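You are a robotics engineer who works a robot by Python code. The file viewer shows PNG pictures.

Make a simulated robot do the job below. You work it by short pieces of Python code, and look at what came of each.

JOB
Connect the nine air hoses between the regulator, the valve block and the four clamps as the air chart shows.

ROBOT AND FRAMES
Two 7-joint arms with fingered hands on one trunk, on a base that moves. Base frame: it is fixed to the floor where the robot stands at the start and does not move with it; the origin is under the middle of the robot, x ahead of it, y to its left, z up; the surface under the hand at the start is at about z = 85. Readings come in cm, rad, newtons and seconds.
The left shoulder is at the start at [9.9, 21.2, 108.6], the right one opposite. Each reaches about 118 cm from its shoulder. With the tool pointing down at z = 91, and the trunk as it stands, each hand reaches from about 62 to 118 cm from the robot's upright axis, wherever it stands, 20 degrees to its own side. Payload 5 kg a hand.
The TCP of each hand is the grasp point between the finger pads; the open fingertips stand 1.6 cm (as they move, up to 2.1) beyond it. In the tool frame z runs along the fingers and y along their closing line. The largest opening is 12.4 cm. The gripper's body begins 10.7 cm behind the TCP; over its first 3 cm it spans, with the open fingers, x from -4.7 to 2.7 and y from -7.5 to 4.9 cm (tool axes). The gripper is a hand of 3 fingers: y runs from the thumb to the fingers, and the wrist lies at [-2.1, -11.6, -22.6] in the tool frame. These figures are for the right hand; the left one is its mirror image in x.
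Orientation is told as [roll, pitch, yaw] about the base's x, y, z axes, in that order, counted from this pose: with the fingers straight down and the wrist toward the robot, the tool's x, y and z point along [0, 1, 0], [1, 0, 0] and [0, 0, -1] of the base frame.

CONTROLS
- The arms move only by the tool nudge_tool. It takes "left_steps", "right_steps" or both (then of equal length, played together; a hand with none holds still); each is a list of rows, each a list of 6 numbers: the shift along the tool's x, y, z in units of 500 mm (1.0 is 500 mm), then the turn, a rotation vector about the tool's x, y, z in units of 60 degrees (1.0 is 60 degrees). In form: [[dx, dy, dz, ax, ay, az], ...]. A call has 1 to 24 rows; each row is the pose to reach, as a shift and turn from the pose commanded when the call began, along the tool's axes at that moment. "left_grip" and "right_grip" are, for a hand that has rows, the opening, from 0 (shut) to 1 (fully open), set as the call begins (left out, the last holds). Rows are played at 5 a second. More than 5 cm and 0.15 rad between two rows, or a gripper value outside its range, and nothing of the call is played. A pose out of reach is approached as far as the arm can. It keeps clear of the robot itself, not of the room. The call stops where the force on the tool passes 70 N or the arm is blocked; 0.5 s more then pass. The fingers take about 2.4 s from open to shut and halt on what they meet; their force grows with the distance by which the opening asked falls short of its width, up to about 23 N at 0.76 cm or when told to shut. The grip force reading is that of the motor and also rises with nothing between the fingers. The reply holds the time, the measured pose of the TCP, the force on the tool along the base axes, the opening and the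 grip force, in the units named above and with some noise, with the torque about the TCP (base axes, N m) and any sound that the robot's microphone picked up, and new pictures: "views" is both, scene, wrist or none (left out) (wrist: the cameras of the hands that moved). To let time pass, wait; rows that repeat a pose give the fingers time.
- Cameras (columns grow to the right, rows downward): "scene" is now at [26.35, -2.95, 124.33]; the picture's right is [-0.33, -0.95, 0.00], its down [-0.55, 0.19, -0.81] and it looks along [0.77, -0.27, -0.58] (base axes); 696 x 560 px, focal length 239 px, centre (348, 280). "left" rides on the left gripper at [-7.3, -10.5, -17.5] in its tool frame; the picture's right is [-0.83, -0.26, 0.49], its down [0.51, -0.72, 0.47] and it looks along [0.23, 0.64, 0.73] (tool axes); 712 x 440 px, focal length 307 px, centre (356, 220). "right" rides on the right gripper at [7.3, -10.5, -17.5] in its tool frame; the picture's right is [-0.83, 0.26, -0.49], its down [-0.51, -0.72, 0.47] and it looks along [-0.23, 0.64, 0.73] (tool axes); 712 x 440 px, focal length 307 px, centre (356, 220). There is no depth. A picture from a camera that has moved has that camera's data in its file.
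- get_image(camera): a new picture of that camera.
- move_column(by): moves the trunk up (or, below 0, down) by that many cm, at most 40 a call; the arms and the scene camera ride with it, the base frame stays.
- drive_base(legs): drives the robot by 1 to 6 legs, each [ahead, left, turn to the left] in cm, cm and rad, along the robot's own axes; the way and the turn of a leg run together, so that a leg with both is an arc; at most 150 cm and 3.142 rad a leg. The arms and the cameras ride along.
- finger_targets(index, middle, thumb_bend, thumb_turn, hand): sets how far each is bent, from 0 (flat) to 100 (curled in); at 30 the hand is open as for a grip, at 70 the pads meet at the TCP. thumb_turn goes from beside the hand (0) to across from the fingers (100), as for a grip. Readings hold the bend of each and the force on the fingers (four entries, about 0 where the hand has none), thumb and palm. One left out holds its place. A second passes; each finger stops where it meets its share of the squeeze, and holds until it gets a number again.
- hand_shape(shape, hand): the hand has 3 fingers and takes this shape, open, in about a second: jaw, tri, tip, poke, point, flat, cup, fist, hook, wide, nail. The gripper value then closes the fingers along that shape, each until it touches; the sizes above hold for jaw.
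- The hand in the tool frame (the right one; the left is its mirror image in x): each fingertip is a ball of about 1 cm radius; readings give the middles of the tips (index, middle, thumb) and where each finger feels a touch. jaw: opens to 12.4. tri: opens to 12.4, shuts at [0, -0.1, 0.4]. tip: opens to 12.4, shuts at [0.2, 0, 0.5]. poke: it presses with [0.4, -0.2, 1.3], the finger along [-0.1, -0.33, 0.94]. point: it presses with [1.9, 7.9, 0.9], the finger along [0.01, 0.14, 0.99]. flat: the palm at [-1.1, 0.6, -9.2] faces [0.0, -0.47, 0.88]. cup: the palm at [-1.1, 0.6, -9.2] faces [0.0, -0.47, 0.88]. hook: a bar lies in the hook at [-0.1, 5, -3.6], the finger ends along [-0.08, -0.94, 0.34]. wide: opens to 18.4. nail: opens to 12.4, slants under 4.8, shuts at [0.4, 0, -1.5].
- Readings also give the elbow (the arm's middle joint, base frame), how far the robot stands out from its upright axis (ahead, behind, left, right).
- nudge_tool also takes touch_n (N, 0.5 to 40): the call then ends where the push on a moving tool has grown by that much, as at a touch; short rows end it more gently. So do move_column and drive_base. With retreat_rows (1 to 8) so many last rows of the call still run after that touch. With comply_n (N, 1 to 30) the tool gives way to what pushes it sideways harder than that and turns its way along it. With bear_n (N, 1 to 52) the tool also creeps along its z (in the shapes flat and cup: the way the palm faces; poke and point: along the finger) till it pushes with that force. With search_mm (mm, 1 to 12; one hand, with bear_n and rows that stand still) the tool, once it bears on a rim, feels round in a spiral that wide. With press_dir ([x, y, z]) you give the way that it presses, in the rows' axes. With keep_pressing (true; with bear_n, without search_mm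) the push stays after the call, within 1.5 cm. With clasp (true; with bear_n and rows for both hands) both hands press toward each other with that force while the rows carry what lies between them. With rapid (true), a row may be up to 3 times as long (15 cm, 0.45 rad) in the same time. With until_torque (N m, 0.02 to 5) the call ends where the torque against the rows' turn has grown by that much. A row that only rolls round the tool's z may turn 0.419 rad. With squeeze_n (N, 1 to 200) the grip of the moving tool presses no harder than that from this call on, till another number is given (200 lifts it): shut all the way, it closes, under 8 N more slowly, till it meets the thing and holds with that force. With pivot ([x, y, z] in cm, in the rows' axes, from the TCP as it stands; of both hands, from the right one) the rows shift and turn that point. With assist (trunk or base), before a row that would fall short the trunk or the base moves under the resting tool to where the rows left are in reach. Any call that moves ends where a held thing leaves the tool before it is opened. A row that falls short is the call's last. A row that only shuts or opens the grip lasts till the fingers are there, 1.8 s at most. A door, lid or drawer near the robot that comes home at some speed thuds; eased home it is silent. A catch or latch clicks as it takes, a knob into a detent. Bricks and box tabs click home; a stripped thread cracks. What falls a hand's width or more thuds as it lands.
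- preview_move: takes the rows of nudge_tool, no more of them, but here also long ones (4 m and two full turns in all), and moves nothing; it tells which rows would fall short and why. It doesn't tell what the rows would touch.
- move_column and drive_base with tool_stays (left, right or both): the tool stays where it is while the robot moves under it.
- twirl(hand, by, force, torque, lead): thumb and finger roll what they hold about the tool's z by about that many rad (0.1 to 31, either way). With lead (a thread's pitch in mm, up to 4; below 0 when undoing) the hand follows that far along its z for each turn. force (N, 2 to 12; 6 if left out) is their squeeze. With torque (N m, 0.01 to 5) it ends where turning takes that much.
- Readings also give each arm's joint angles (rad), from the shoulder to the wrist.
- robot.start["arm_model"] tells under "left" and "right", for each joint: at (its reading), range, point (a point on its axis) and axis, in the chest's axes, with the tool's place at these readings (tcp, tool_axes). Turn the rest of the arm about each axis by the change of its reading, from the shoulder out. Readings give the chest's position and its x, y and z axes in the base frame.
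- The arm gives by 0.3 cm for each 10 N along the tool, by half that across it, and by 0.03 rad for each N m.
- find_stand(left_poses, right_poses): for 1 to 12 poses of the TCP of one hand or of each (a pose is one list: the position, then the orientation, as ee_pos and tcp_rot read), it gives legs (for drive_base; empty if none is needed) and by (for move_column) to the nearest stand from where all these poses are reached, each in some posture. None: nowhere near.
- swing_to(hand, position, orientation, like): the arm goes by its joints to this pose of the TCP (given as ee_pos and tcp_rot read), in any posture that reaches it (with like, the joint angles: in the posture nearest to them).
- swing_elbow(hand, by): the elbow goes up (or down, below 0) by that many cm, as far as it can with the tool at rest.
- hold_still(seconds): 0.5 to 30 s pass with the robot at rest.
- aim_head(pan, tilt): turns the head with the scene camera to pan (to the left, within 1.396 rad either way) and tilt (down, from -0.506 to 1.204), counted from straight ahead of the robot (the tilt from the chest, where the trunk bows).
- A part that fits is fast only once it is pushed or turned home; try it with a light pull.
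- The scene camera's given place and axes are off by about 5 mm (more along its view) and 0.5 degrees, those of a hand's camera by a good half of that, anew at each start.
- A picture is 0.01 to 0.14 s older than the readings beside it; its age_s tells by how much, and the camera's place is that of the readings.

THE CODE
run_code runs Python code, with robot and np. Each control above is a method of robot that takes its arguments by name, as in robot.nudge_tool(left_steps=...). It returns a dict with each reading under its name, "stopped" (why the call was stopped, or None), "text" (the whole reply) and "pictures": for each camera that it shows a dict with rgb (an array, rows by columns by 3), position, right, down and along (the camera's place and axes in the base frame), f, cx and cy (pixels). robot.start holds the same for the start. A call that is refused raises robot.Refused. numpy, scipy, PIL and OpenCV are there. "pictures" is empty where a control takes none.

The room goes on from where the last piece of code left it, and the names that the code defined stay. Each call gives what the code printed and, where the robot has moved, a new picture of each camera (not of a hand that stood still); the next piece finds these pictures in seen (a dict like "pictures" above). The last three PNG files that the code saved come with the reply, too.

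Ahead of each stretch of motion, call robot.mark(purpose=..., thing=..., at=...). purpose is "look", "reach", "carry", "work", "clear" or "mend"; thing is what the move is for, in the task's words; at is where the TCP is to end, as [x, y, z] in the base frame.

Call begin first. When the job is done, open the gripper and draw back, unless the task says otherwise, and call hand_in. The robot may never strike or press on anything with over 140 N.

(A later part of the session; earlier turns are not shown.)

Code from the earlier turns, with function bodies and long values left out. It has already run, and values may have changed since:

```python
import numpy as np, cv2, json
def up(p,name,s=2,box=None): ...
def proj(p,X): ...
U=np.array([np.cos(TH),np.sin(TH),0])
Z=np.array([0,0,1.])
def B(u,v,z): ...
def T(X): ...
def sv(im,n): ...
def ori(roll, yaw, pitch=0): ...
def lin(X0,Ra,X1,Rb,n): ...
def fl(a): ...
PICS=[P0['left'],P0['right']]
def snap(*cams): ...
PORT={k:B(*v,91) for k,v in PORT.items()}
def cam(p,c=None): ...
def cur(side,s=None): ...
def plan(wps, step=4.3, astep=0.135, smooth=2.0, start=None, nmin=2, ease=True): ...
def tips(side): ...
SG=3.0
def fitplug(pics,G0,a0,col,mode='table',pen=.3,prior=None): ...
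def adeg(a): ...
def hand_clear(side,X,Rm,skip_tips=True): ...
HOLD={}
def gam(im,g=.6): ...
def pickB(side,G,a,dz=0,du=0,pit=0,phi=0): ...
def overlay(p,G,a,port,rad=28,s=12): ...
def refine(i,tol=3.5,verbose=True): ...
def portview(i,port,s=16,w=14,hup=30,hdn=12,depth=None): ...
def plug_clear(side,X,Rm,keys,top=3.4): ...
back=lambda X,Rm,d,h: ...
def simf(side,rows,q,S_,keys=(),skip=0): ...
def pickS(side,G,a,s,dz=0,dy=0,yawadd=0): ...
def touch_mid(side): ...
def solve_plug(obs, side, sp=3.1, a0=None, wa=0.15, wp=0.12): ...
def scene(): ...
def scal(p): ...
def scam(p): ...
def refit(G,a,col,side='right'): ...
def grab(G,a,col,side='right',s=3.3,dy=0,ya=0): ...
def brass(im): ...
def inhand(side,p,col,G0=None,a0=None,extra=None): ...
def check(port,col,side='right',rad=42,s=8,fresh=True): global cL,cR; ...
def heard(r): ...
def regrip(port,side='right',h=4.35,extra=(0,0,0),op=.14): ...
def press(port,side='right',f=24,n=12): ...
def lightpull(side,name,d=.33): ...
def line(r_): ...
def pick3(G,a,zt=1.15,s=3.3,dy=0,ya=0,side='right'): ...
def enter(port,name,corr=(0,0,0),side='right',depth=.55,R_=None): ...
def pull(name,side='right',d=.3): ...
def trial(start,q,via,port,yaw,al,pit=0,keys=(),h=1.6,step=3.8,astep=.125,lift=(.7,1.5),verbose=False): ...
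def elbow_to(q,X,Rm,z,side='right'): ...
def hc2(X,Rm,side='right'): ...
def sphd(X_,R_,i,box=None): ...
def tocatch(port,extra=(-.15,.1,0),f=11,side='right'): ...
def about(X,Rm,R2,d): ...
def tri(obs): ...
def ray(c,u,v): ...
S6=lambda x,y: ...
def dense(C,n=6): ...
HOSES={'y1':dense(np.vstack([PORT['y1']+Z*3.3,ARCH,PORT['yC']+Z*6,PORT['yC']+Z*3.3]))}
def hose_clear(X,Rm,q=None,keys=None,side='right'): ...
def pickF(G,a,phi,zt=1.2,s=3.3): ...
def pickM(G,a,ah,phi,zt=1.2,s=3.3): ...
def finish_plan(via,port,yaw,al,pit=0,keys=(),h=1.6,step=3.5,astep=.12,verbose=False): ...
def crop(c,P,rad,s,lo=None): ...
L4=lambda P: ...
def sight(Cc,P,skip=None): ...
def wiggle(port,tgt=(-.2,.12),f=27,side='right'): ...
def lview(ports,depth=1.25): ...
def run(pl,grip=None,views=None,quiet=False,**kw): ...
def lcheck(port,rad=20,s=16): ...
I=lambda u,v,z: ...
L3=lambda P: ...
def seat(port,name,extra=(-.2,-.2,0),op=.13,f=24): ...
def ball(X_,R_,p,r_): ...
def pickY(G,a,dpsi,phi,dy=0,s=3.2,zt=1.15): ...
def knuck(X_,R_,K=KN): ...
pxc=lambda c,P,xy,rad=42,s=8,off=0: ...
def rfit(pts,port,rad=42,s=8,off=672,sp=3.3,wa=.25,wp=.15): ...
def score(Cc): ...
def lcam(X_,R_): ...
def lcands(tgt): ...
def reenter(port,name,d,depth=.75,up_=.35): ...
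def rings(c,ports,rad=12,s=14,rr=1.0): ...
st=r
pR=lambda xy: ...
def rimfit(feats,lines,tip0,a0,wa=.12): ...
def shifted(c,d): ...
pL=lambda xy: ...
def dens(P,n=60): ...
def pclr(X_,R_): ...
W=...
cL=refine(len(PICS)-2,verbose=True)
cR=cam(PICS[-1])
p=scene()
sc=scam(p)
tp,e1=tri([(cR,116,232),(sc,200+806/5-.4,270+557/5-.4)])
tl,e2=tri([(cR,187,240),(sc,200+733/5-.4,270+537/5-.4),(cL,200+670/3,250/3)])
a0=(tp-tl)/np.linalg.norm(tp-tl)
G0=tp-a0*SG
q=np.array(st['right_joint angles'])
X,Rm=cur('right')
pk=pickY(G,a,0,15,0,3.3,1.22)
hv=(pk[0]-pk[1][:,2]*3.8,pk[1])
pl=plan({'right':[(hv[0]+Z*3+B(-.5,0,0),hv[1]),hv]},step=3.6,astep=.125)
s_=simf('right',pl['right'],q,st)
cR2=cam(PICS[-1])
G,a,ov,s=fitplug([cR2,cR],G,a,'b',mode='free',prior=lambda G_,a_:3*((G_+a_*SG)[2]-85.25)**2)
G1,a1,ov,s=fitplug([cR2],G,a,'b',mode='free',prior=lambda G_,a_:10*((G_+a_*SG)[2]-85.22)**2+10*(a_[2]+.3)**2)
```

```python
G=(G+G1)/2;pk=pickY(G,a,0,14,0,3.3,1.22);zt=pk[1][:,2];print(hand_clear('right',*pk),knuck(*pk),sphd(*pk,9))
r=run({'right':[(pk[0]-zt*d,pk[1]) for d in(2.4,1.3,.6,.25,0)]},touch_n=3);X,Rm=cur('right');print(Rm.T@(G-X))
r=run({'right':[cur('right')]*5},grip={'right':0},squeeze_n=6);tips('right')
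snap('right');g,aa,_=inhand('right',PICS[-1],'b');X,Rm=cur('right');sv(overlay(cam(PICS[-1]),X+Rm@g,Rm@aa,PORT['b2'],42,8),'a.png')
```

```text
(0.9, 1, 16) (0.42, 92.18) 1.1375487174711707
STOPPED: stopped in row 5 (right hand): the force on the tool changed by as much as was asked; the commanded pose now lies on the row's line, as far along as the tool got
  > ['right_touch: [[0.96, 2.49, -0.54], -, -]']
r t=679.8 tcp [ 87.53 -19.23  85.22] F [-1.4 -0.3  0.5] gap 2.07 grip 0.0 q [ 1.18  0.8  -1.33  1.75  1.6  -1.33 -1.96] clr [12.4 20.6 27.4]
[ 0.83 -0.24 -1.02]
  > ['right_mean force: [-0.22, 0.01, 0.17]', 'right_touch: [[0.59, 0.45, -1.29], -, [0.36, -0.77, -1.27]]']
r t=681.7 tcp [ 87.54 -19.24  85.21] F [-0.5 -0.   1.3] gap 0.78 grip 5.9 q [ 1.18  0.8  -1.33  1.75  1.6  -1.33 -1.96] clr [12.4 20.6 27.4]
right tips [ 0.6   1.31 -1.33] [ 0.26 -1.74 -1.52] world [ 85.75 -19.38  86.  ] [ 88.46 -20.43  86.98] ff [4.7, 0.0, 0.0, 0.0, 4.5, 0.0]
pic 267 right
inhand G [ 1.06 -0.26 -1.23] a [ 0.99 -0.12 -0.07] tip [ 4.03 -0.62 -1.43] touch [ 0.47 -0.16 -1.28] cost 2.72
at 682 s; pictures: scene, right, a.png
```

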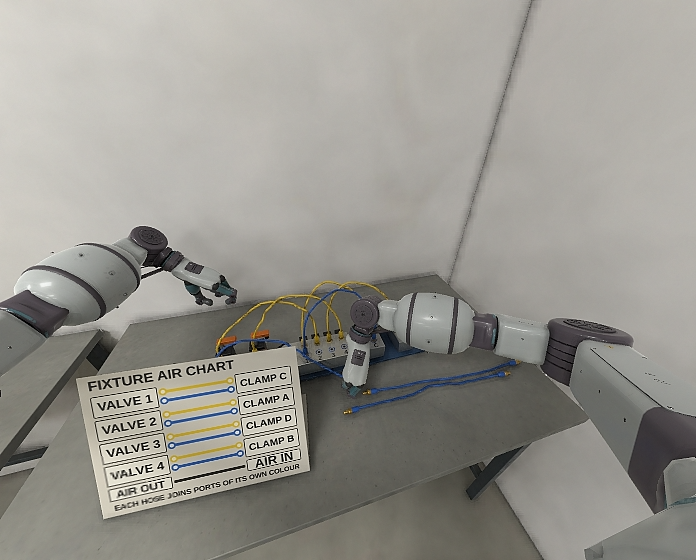

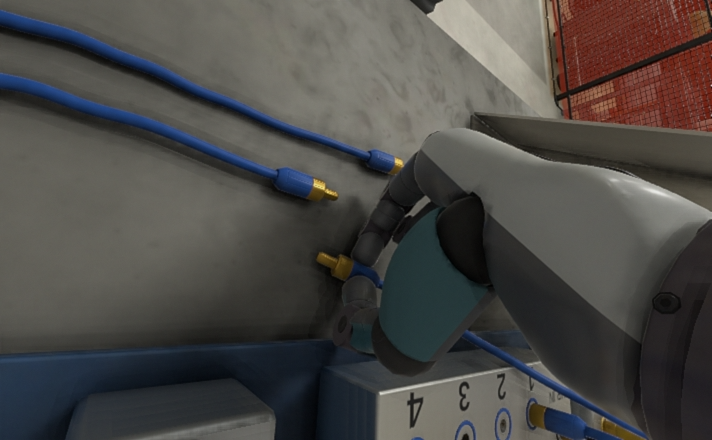

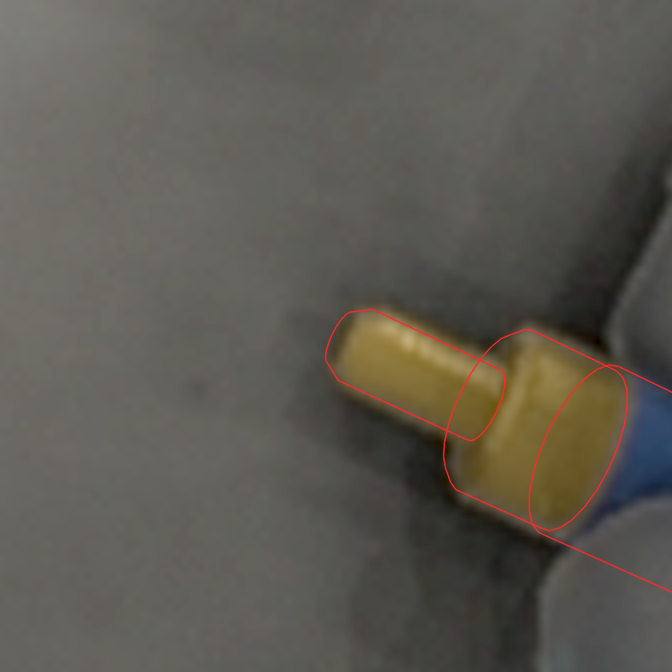

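```python
HOLD['right']=(np.array([.95,-.22,-1.15]),np.array([1,-.08,-.02])/np.linalg.norm([1,-.08,-.02]));q=np.array(st['right_joint angles'])
via2=[(B(87.5,-18,96),ori(-35,145)),(B(91,-14.5,103),ori(-68,126)),(B(95.5,-11.5,102),ori(-79,116))]
for yaw,pit in[(114,-3),(118,-3),(122,-3),(118,0)]:
    pl,s_=trial(cur('right'),q,via2,'b2',yaw,80,pit,keys=('b1','y1','y2','y3'));print('   ',min(hose_clear(*x,keys=('b1','y1','y2','y3','y4')) for x in pl['right']),round(sphd(pl['right'][-1][0]-Z*2.4,pl['right'][-1][1],17),1))
```

```text
{'q': array([ 0.59,  0.77, -0.77,  1.85,  2.05, -0.36, -2.67]), 'mg': np.float64(0.33), 'cl': array([ 6.7, 23.3, 19.8]), 'dq': np.float64(0.12), 'bad': 0, 'hb': 3.6, 'pc': np.float64(1.3), 'n': 18, 'elb': array([ 48., -58., 104.])} | seated hb 1.7 pc 0.8 cl [10.1 24.2 28.6] hchart 6.7
    (1.3, 0) 2.7
{'q': array([ 0.59,  0.75, -0.73,  1.82,  2.09, -0.47, -2.73]), 'mg': np.float64(0.27), 'cl': array([ 6.7, 23.3, 19.8]), 'dq': np.float64(0.13), 'bad': 0, 'hb': 3.6, 'pc': np.float64(1.4), 'n': 18, 'elb': array([ 48., -57., 103.])} | seated hb 1.6 pc 0.8 cl [10.2 25.  29.3] hchart 6.7
    (1.4, 0) 2.7
{'q': array([ 0.59,  0.74, -0.71,  1.78,  2.13, -0.58, -2.77]), 'mg': np.float64(0.23), 'cl': array([ 6.8, 23.3, 19.8]), 'dq': np.float64(0.16), 'bad': 0, 'hb': 3.6, 'pc': np.float64(1.4), 'n': 18, 'elb': array([ 49., -57., 103.])} | seated hb 1.5 pc 0.9 cl [10.4 25.9 29.9] hchart 6.8
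    (1.4, 0) 2.7
{'q': array([ 0.62,  0.78, -0.78,  1.84,  2.05, -0.44, -2.71]), 'mg': np.float64(0.3), 'cl': array([ 6.7, 23.3, 19.8]), 'dq': np.float64(0.12), 'bad': 0, 'hb': 3.6, 'pc': np.float64(1.2), 'n': 18, 'elb': array([ 49., -58., 104.])} | seated hb 1.6 pc 0.7 cl [10.  24.7 28.5] hchart 6.7
    (1.2, 0) 3.3
at 682 s; pictures: none, as the robot has not moved
```

```python
pl,s_=trial(cur('right'),q,via2,'b2',116,80,-3,keys=('b1','y1','y2','y3'));rows=pl['right']
robot.mark(purpose='carry',thing='blue hose 2 to valve 2 blue port',at=fl(rows[-1][0]))
r=run({'right':rows[:3]},grip={'right':0},squeeze_n=11)
if st['right_grip_force']>8 and touch_mid('right')[2]>-1.52:
    r=run({'right':rows[3:]})
    check('b2','b');up({'rgb':gam(cL['rgb'])},'b.png',3,(200,0,620,260))
```

```text
{'q': array([ 0.59,  0.76, -0.75,  1.84,  2.07, -0.41, -2.7 ]), 'mg': np.float64(0.3), 'cl': array([ 6.7, 23.3, 19.8]), 'dq': np.float64(0.12), 'bad': 0, 'hb': 3.6, 'pc': np.float64(1.3), 'n': 18, 'elb': array([ 48., -58., 103.])} | seated hb 1.6 pc 0.8 cl [10.1 24.6 29. ] hchart 6.7
  > ['right_touch: [[0.49, 0.48, -1.31], -, [0.29, -0.79, -1.28]]']
r t=682.8 tcp [ 87.5  -19.43  87.71] F [-0.  -0.1  0. ] gap 0.63 grip 11.1 q [ 1.2   0.81 -1.31  1.78  1.61 -1.36 -1.94] clr [11.9 20.6 27. ]
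  > ['right_touch: [[0.49, 0.56, -1.28], -, [0.29, -0.81, -1.3]]']
r t=686.2 tcp [ 97.86 -10.2   96.05] F [ 0.4 -0.8 -0.8] gap 0.59 grip 11.1 q [ 0.59  0.76 -0.76  1.84  2.08 -0.41 -2.7 ] clr [ 9.5 24.5 28.2]
pic 268 left
pic 269 right
inhand G [ 2.34 -1.09 -1.94] a [ 0.9  -0.31 -0.31] tip [ 5.05 -2.02 -2.85] touch [ 0.39 -0.12 -1.29] cost 8.38
own tip-port [-0.8  -2.1   0.44] [-0.3  -0.44 -0.85]
at 686 s; pictures: scene, right, a.png, b.png
```

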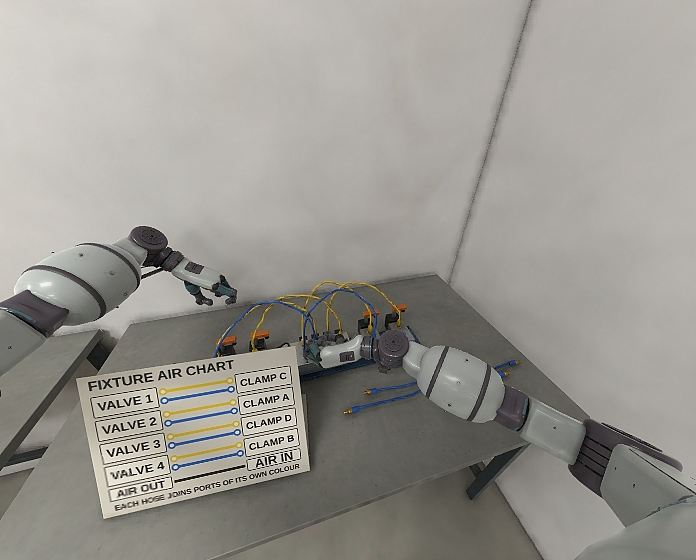

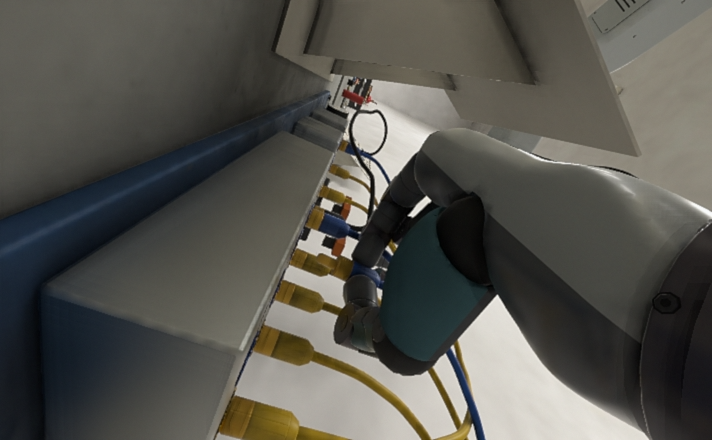

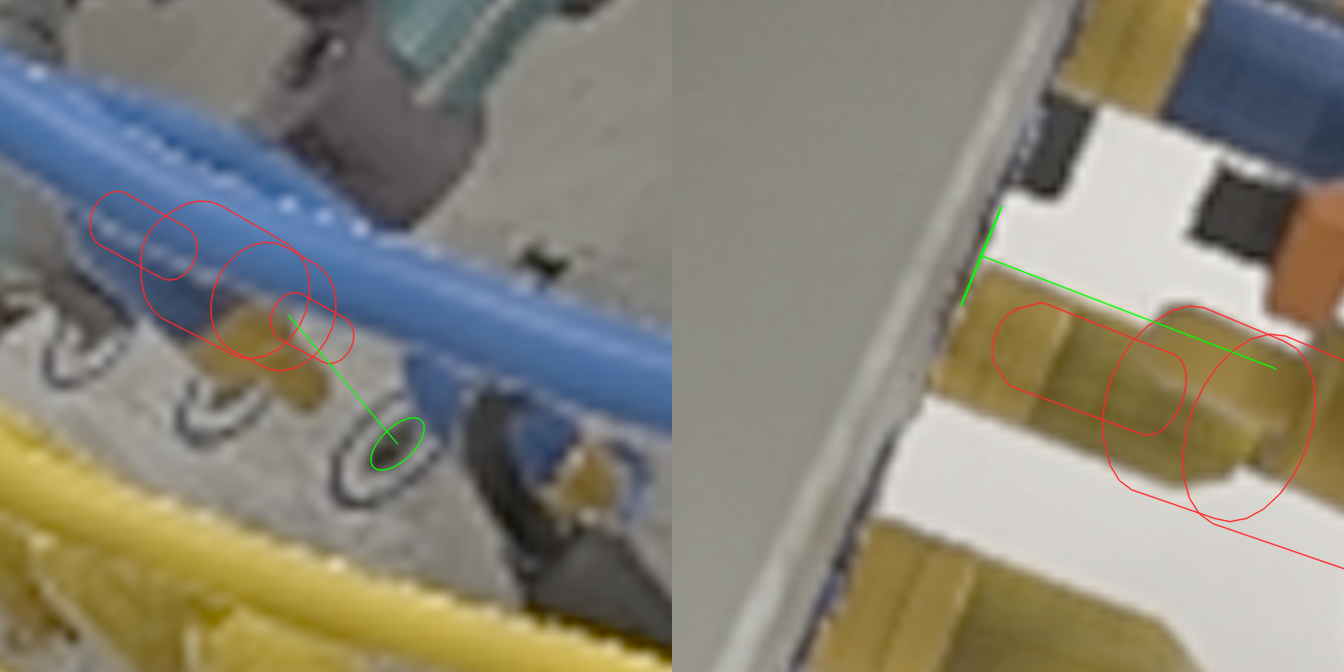

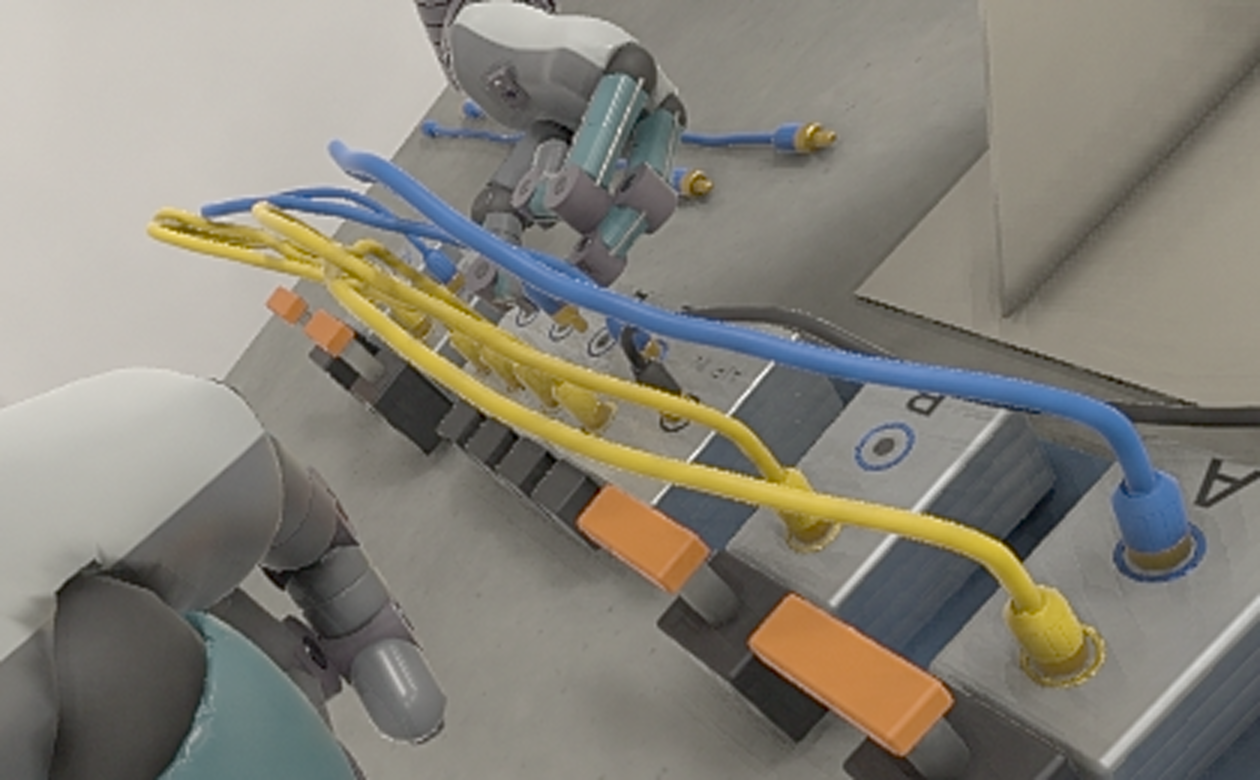

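```python
def mfit(port,L,R,radL=28,sL=12,rad=42,s=8,off=672,sp=3.4,wa=.3,wp=.25):
    X,Rm=cur('right');g,aa=HOLD['right'];tip0=X+Rm@(g+aa*SG)
    obs=[(cL,np.floor(proj(cL,tip0))-radL+np.array(xy,float)/sL,d) for xy,d in L]+[(cR,np.floor(proj(cR,tip0))-rad+(np.array(xy,float)-[off,0])/s,d) for xy,d in R]
    t_,a_=solve_plug(obs,'right',sp=sp,wa=wa,wp=wp);G=t_-a_*SG;HOLD['right']=(Rm.T@(G-X),Rm.T@a_);print('tip-port',T(t_-PORT[port]),T(a_))
    sv(np.hstack([overlay(cL,G,a_,PORT[port],28,12),overlay(cR,G,a_,PORT[port],42,8)]),'a.png')
mfit('b2',[((311,394),0),((243,342),1.8)],[((1158,338),0),((1292,400),1.3)])
```

```text
cost 6.3 tool tip [ 3.64 -0.22 -0.84] a [ 1.   -0.09 -0.01]
tip-port [0.43 0.44 1.56] [-0.15 -0.12 -0.98]
at 686 s; pictures: a.png
```

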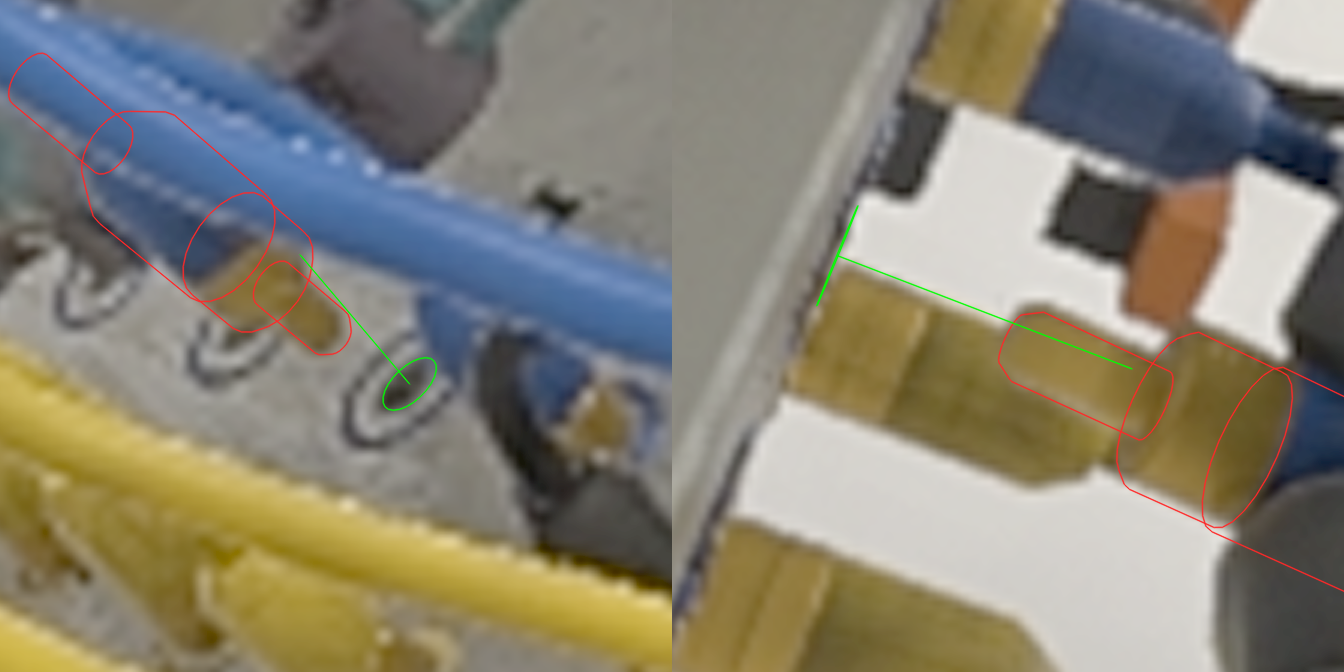

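```python
d=enter('b2','blue hose 2 into valve 2 blue port',corr=(.05,.0,0),depth=.7,R_=ori(-81,116,-5))
if d[2]>-.25: lcheck('b2')
else:
    tocatch('b2',extra=(-.3,-.12,0),f=11)
    snap('left');c=refine(len(PICS)-1,verbose=False);sv(portview(c,'b2',depth=.7),'a.png')
```

```text
STOPPED: stopped in row 7 (right hand): the force on the tool changed by as much as was asked; the commanded pose now lies on the row's line, as far along as the tool got
  > ['right_touch: [[0.6, 0.53, -1.22], -, [0.29, -0.77, -1.32]]']
r t=688.5 tcp [ 97.13 -10.73  94.11] F [-0.5  1.4  1.7] gap 0.57 grip 11.0 q [ 0.46  0.67 -0.6   1.8   2.04 -0.52 -2.76] clr [10.3 25.  31.3]
  tip-port [-0.27  0.06 -0.42]
lever by [-0.3   0.03  0.  ]
  > ['right_mean force: [0.05, 1.24, 7.11]', 'right_touch: [[0.64, 0.62, -1.23], -, [0.36, -0.76, -1.25]]']
r t=689.9 tcp [ 96.91 -10.8   93.86] F [0.2 2.1 8.3] gap 0.52 grip 18.6 q [ 0.45  0.67 -0.59  1.8   2.05 -0.52 -2.77] clr [10.4 25.1 31.3]
right tips [ 0.75  1.21 -1.41] [ 0.35 -1.49 -1.68] world [ 95.01 -10.33  93.44] [ 96.01 -12.87  93.64] ff [16.6, 0.1, 0.0, 0.0, 14.3, 0.0]
pinch-port [-0.35 -0.08  2.5 ] F [0.16 2.1  8.3 ] acts at [ 95.65 -10.71  94.3 ] []
pic 270 left
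at 690 s; pictures: scene, right, a.png
```

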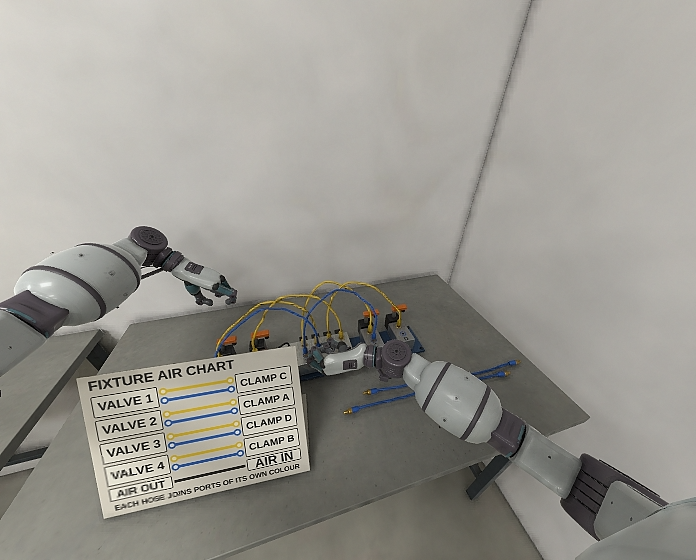

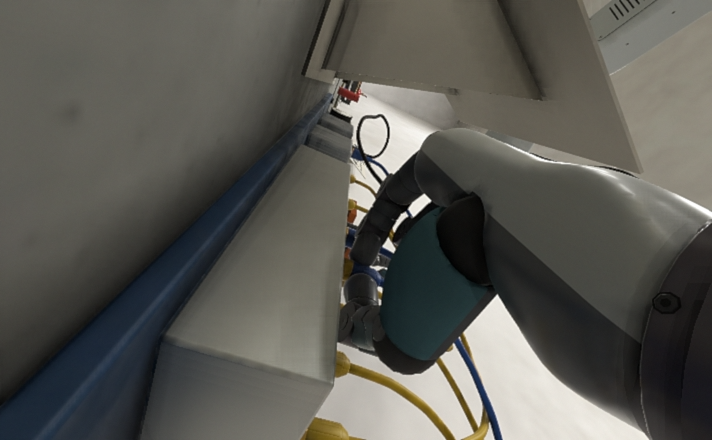

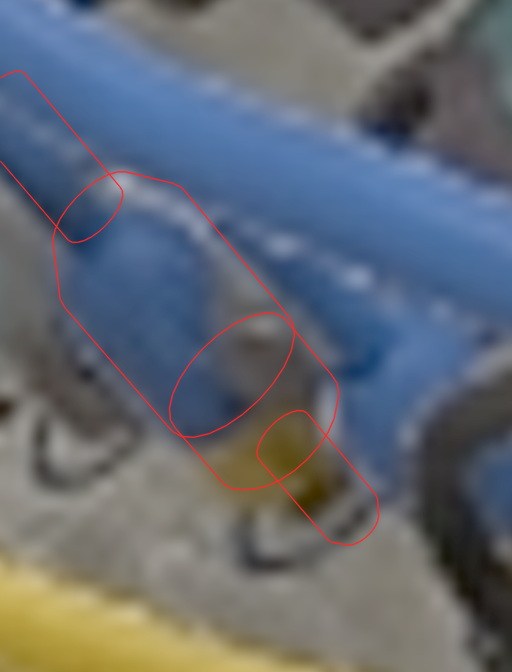

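```python
ok=seat('b2','blue hose 2 at valve 2',extra=(-.15,-.22,0),f=24)
c=lview(['b2','b1']);snap('right');sv(crop(cam(PICS[-1]),PORT['b2']+Z*1,60,6),'b.png')
```

```text
r t=691.4 tcp [ 97.26 -10.81  95.62] F [ 0.3 -0.6  0.6] gap 1.64 grip 0.2 q [ 0.47  0.69 -0.6   1.83  2.02 -0.51 -2.71] clr [ 9.9 25.  30.7]
  > ['right_mean force: [-1.62, 1.43, 22.9]', 'right_touch: [[0.89, 0.28, -1.07], -, [0.57, -0.52, -0.8]]', 'heard: snap']
r t=695.1 tcp [ 97.03 -10.64  94.78] F [-2.1  1.3 23.9] gap 0.02 grip 20.3 q [ 0.46  0.67 -0.58  1.81  2.02 -0.52 -2.74] clr [10.  24.9 31.5]
right tips [ 0.59  0.92 -1.4 ] [-0.14 -1.1  -1.62] world [ 95.29 -10.42  94.49] [ 96.1  -12.34  95.06] ff [25.0, 0.1, 0.0, 0.0, 14.8, 0.0]
pinch-port [0.02 0.17 3.14]
True F [-2.11  1.28 23.9 ] acts at [ 95.94 -10.82  94.3 ]
STOPPED: stopped in row 4 (right hand): the force on the tool changed by as much as was asked; the commanded pose now lies on the row's line, as far along as the tool got
  > ['right_touch: [[1.08, 0.18, -1.19], -, [1.0, -0.7, -1.36]]']
r t=697.5 tcp [ 97.05 -10.53  95.33] F [-1.  -0.  -5.4] gap 0.02 grip 20.2 q [ 0.46  0.67 -0.58  1.83  2.01 -0.52 -2.72] clr [ 9.8 24.8 31.3]
pull [] None
pic 271 left
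pic 272 right
at 698 s; pictures: scene, right, left, a.png, b.png
```

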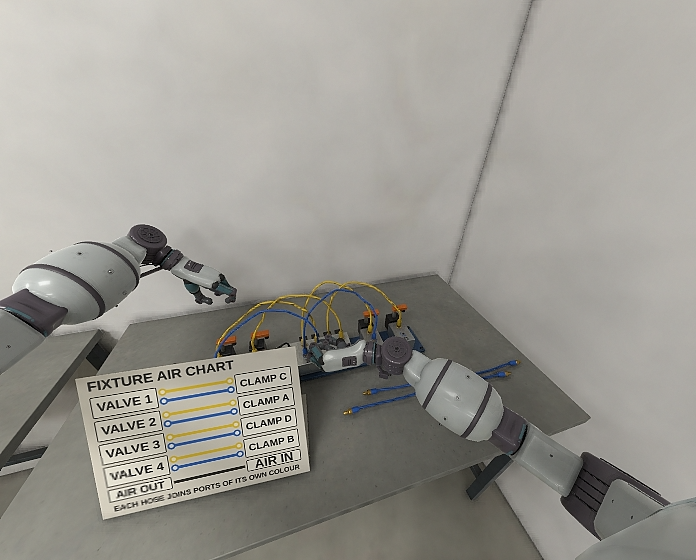

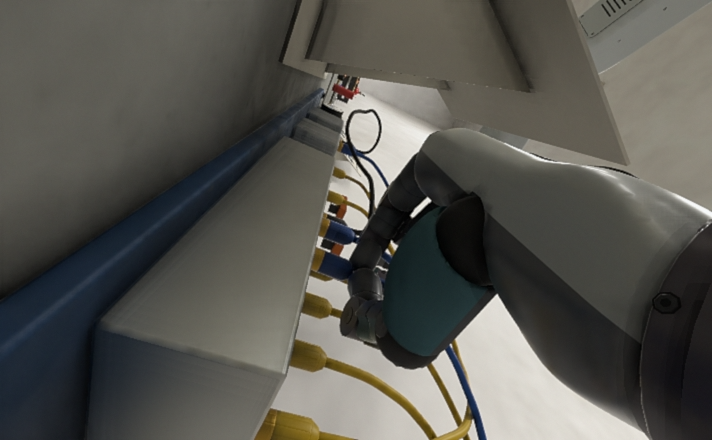

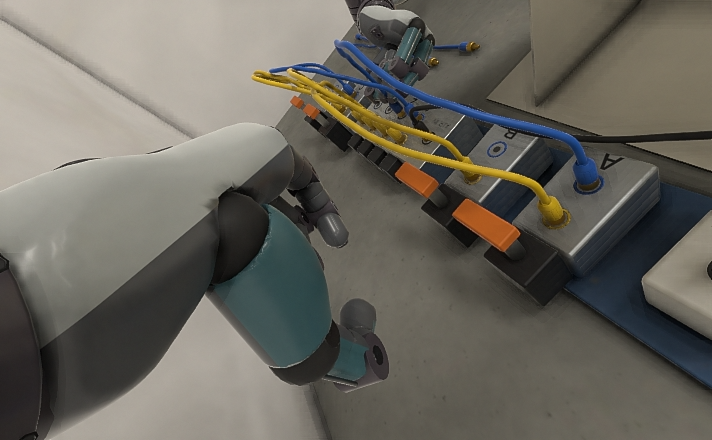

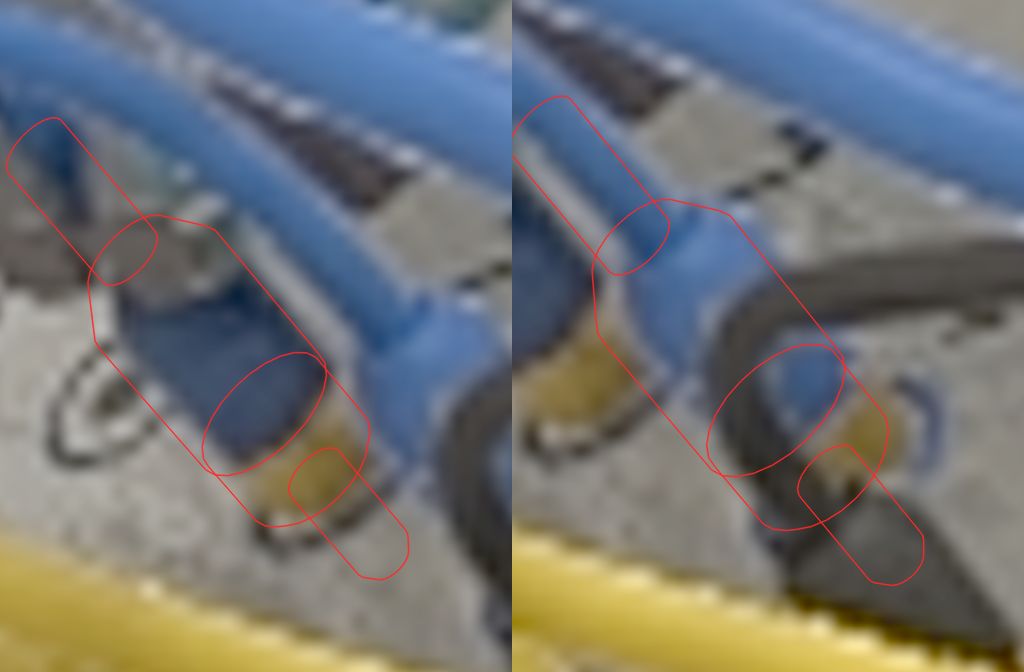

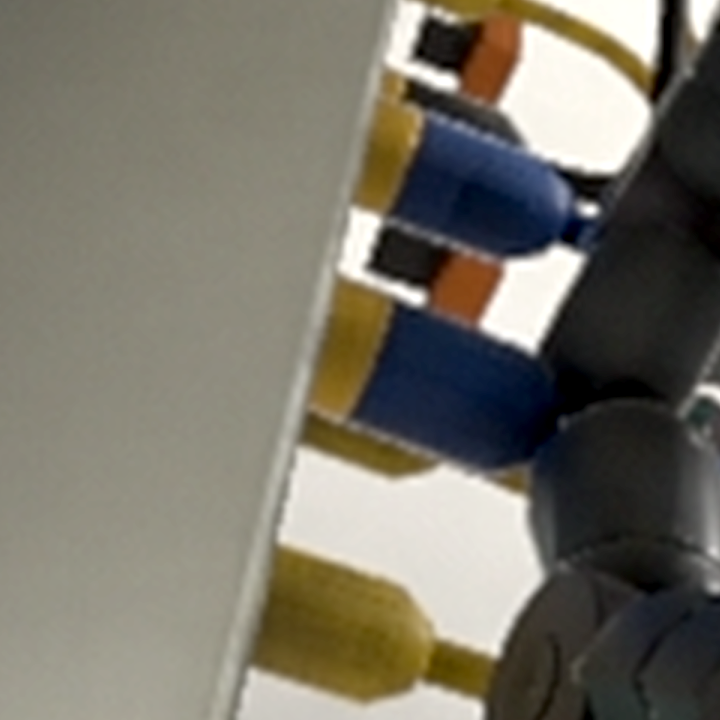

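```python
a0=B(0.03,1,0);a0/=np.linalg.norm(a0)
G,a,ov,s=fitplug([cam(PICS[267])],B(81.9,-24.8,85.75),a0,'b');print(T(G),adeg(a),s)
X,Rm=cur('right');q=np.array(st['right_joint angles']);hv=pickB('right',G,a,5)
W=[back(X,Rm,1.5,.4),back(X,Rm,4.5,2.5),(B(87,-23,99.5),ori(-38,100)),(B(83,-26,95),ori(-10,42)),hv]
pl=plan({'right':W},step=3.8,astep=.13);s_=simf('right',pl['right'],q,st,('b1','y2','y3','bC'),skip=2);print(s_,min(hose_clear(*x,keys=('b1','y1','y3','y4')) for x in pl['right'][1:]))
if not s_['bad'] and s_['hb']>1.5 and s_['cl'][0]>2.5 and s>1.8:
    robot.mark(purpose='clear',thing='blue hose 2 at valve 2',at=fl(W[1][0]))
    r=run({'right':[(X,Rm)]*2+pl['right'][:3]},grip={'right':.14},quiet=True)
    robot.mark(purpose='reach',thing='blue hose 3 (valve 3 to clamp D), left plug',at=fl(hv[0]))
    r=run({'right':pl['right'][3:]},grip={'right':.18})
    G,a=refit(G,a,'b');up(scene(),'c.png',4,(200,260,540,440))
```

```text
[ 81.83 -25.26  85.75] 87.31908434981284 3.293762445449829
{'q': array([ 0.37,  0.81, -0.55,  2.29,  0.3 , -1.45,  0.89]), 'mg': np.float64(0.21), 'cl': array([ 7.5, 24.7, 17.3]), 'dq': np.float64(0.35), 'bad': 0, 'hb': 5.3, 'pc': np.float64(6.9), 'n': 25, 'elb': array([ 41., -59., 102.])} (4.4, 0)
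r t=705.1 tcp [ 81.96 -26.08  89.59] F [-0.4 -0.6  0.1] gap 2.09 grip 0.1 q [ 0.44  0.87 -0.64  2.29  0.32 -1.42  0.98] clr [13.9 24.9 24.3]
pic 273 right
plug [ 81.97 -24.87  85.75] dir 87.8 score 2.77
at 705 s; pictures: scene, right, a.png, c.png
```

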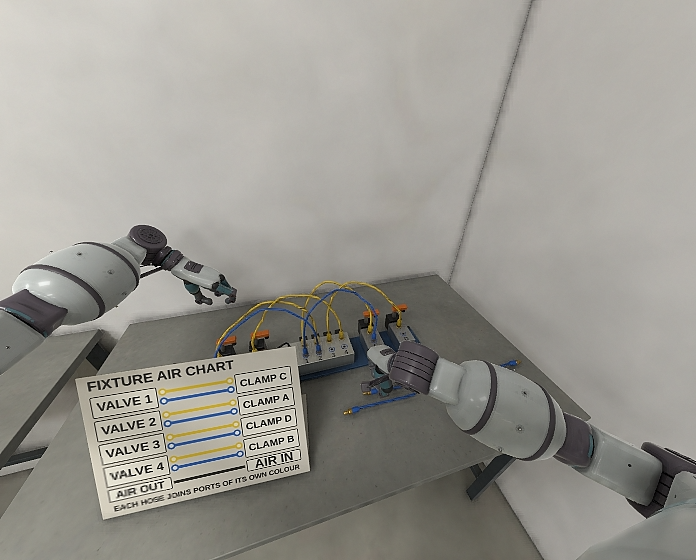

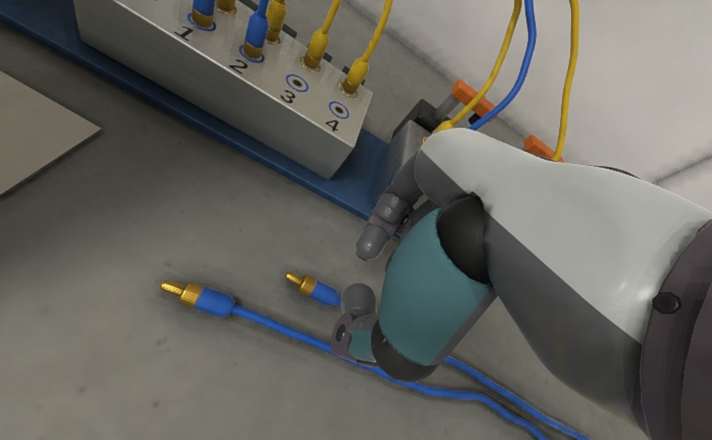

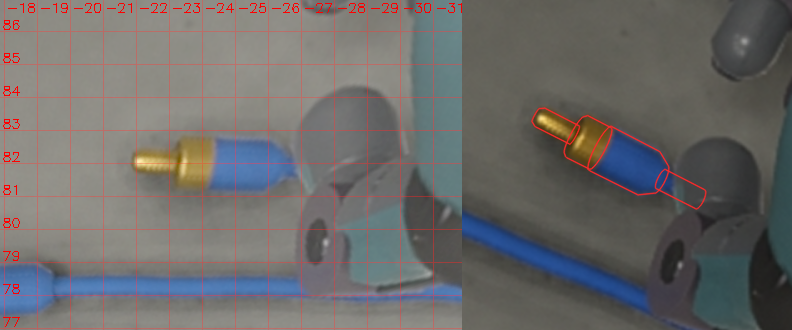

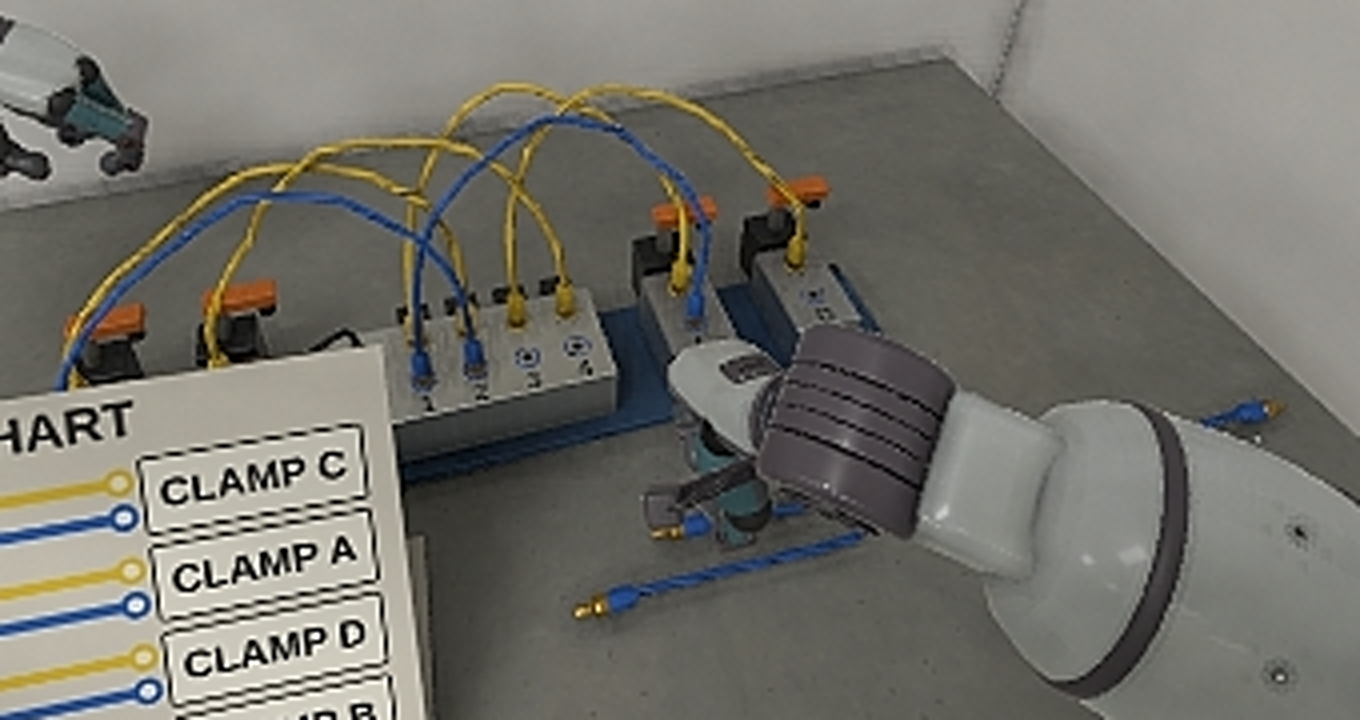

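```python
pk=pickS('right',G,a,3.3)
robot.mark(purpose='reach',thing='blue hose 3, left plug',at=fl(np.r_[pk[0][:2],84.85]))
r=grab(G,a,'b',dy=.1)
q=np.array(st['right_joint angles']);HOLD['right']=(np.array([.75,-.2,-1.05]),np.array([1,-.05,0.0])/np.linalg.norm([1,-.05,.0]))
HOSES['b2']=HOSES['y2']+U*np.interp(HOSES['y2'][:,2],[94,100,109],[-3.8,-4.5,-5.5])[:,None]
via3=[(B(82,-27,96),ori(-14,45)),(B(87,-23,101),ori(-38,95)),(B(94,-17,101),ori(-68,116))]
pl,s_=trial(cur('right'),q,via3,'b3',116,80,-3,keys=('b2','y2','y3','y4','bC'));print(min(hose_clear(*x,keys=('b1','b2','y1','y2','y3','y4')) for x in pl['right']),sphd(pl['right'][-1][0]-Z*2.4,pl['right'][-1][1],17))
```

```text
down [ 82.13 -25.6   84.5 ] [0.3, -1.1, 4.9] [[0.95, 1.55, -0.52], None, None]
  > ['right_mean force: [-0.31, -0.43, 2.17]', 'right_touch: [[0.6, 0.55, -1.38], -, [0.21, -0.93, -1.35]]']
r t=708.7 tcp [ 82.13 -25.59  84.51] F [-0.3 -0.6  3. ] gap 0.94 grip 5.0 q [ 0.39  0.84 -0.67  2.21  0.24 -1.33  0.97] clr [12.6 23.6 25.5]
right tips [ 0.6   1.37 -1.53] [ 0.35 -1.68 -1.83] world [ 83.53 -25.05  86.04] [ 80.47 -25.17  86.34] ff [4.3, 0.1, 0.0, 0.0, 4.0, 0.1]
{'q': array([ 0.5 ,  0.78, -0.61,  1.83,  2.09, -0.52, -2.74]), 'mg': np.float64(0.19), 'cl': array([10.3, 25.5, 16.6]), 'dq': np.float64(0.31), 'bad': 0, 'hb': 3.9, 'pc': np.float64(1.4), 'n': 27, 'elb': array([ 46., -58., 103.])} | seated hb 1.5 pc 1.0 cl [12.6 28.6 28.4] hchart 10.3
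(1.8, 0) 2.580812190639301
at 709 s; pictures: scene, right
```

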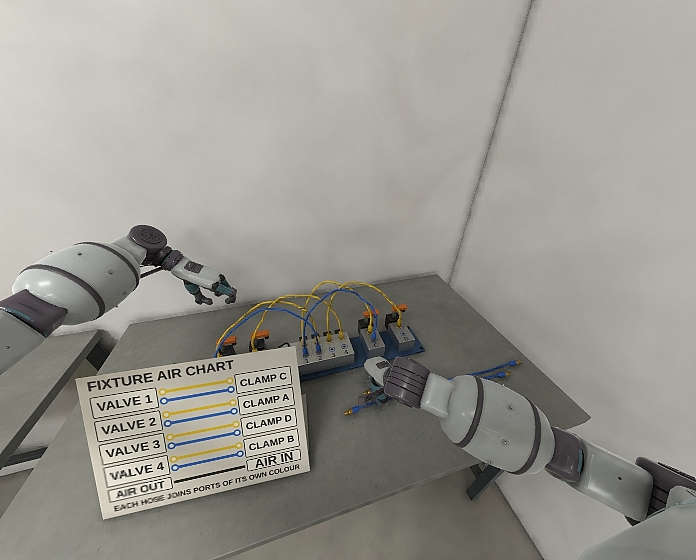

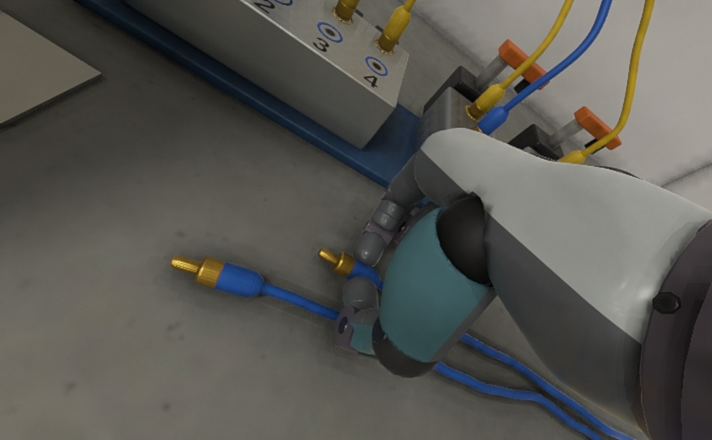

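```python
rows=pl['right']
robot.mark(purpose='carry',thing='blue hose 3 to valve 3 blue port',at=fl(rows[-1][0]))
r=run({'right':rows[:3]},grip={'right':0},squeeze_n=11)
def look3(port):
    global cL,cR
    snap('left','right');cL=refine(len(PICS)-2,verbose=False);cR=cam(PICS[-1]);X,Rm=cur('right');g,aa=HOLD['right'];G=X+Rm@g;a=Rm@aa;print('model tip-port',T(G+a*SG-PORT[port]),T(a))
    sv(np.hstack([overlay(cL,G,a,PORT[port],28,12),overlay(cR,G,a,PORT[port],42,8)]),'a.png');up({'rgb':gam(cL['rgb'])},'b.png',3,(200,0,620,260))
if st['right_grip_force']>8 and touch_mid('right')[2]>-1.52:
    r=run({'right':rows[3:]});look3('b3')
```

```text
> ['right_touch: [[0.48, 0.58, -1.38], -, [0.29, -0.89, -1.33]]']
r t=710.0 tcp [ 82.22 -25.8   86.93] F [-0.4 -0.5 -0.6] gap 0.77 grip 11.0 q [ 0.41  0.85 -0.66  2.24  0.27 -1.38  0.95] clr [13.  23.9 25.1]
  > ['right_touch: [[0.59, 0.63, -1.37], -, [0.23, -0.76, -1.27]]']
r t=715.5 tcp [ 97.63 -14.45  96.07] F [-0.9 -0.  -0.4] gap 0.75 grip 11.1 q [ 0.51  0.78 -0.63  1.83  2.12 -0.5  -2.77] clr [12.1 28.5 27.3]
pic 274 left
pic 275 right
model tip-port [0.03 0.21 1.49] [-0.16 -0.07 -0.99]
at 716 s; pictures: scene, right, a.png, b.png
```

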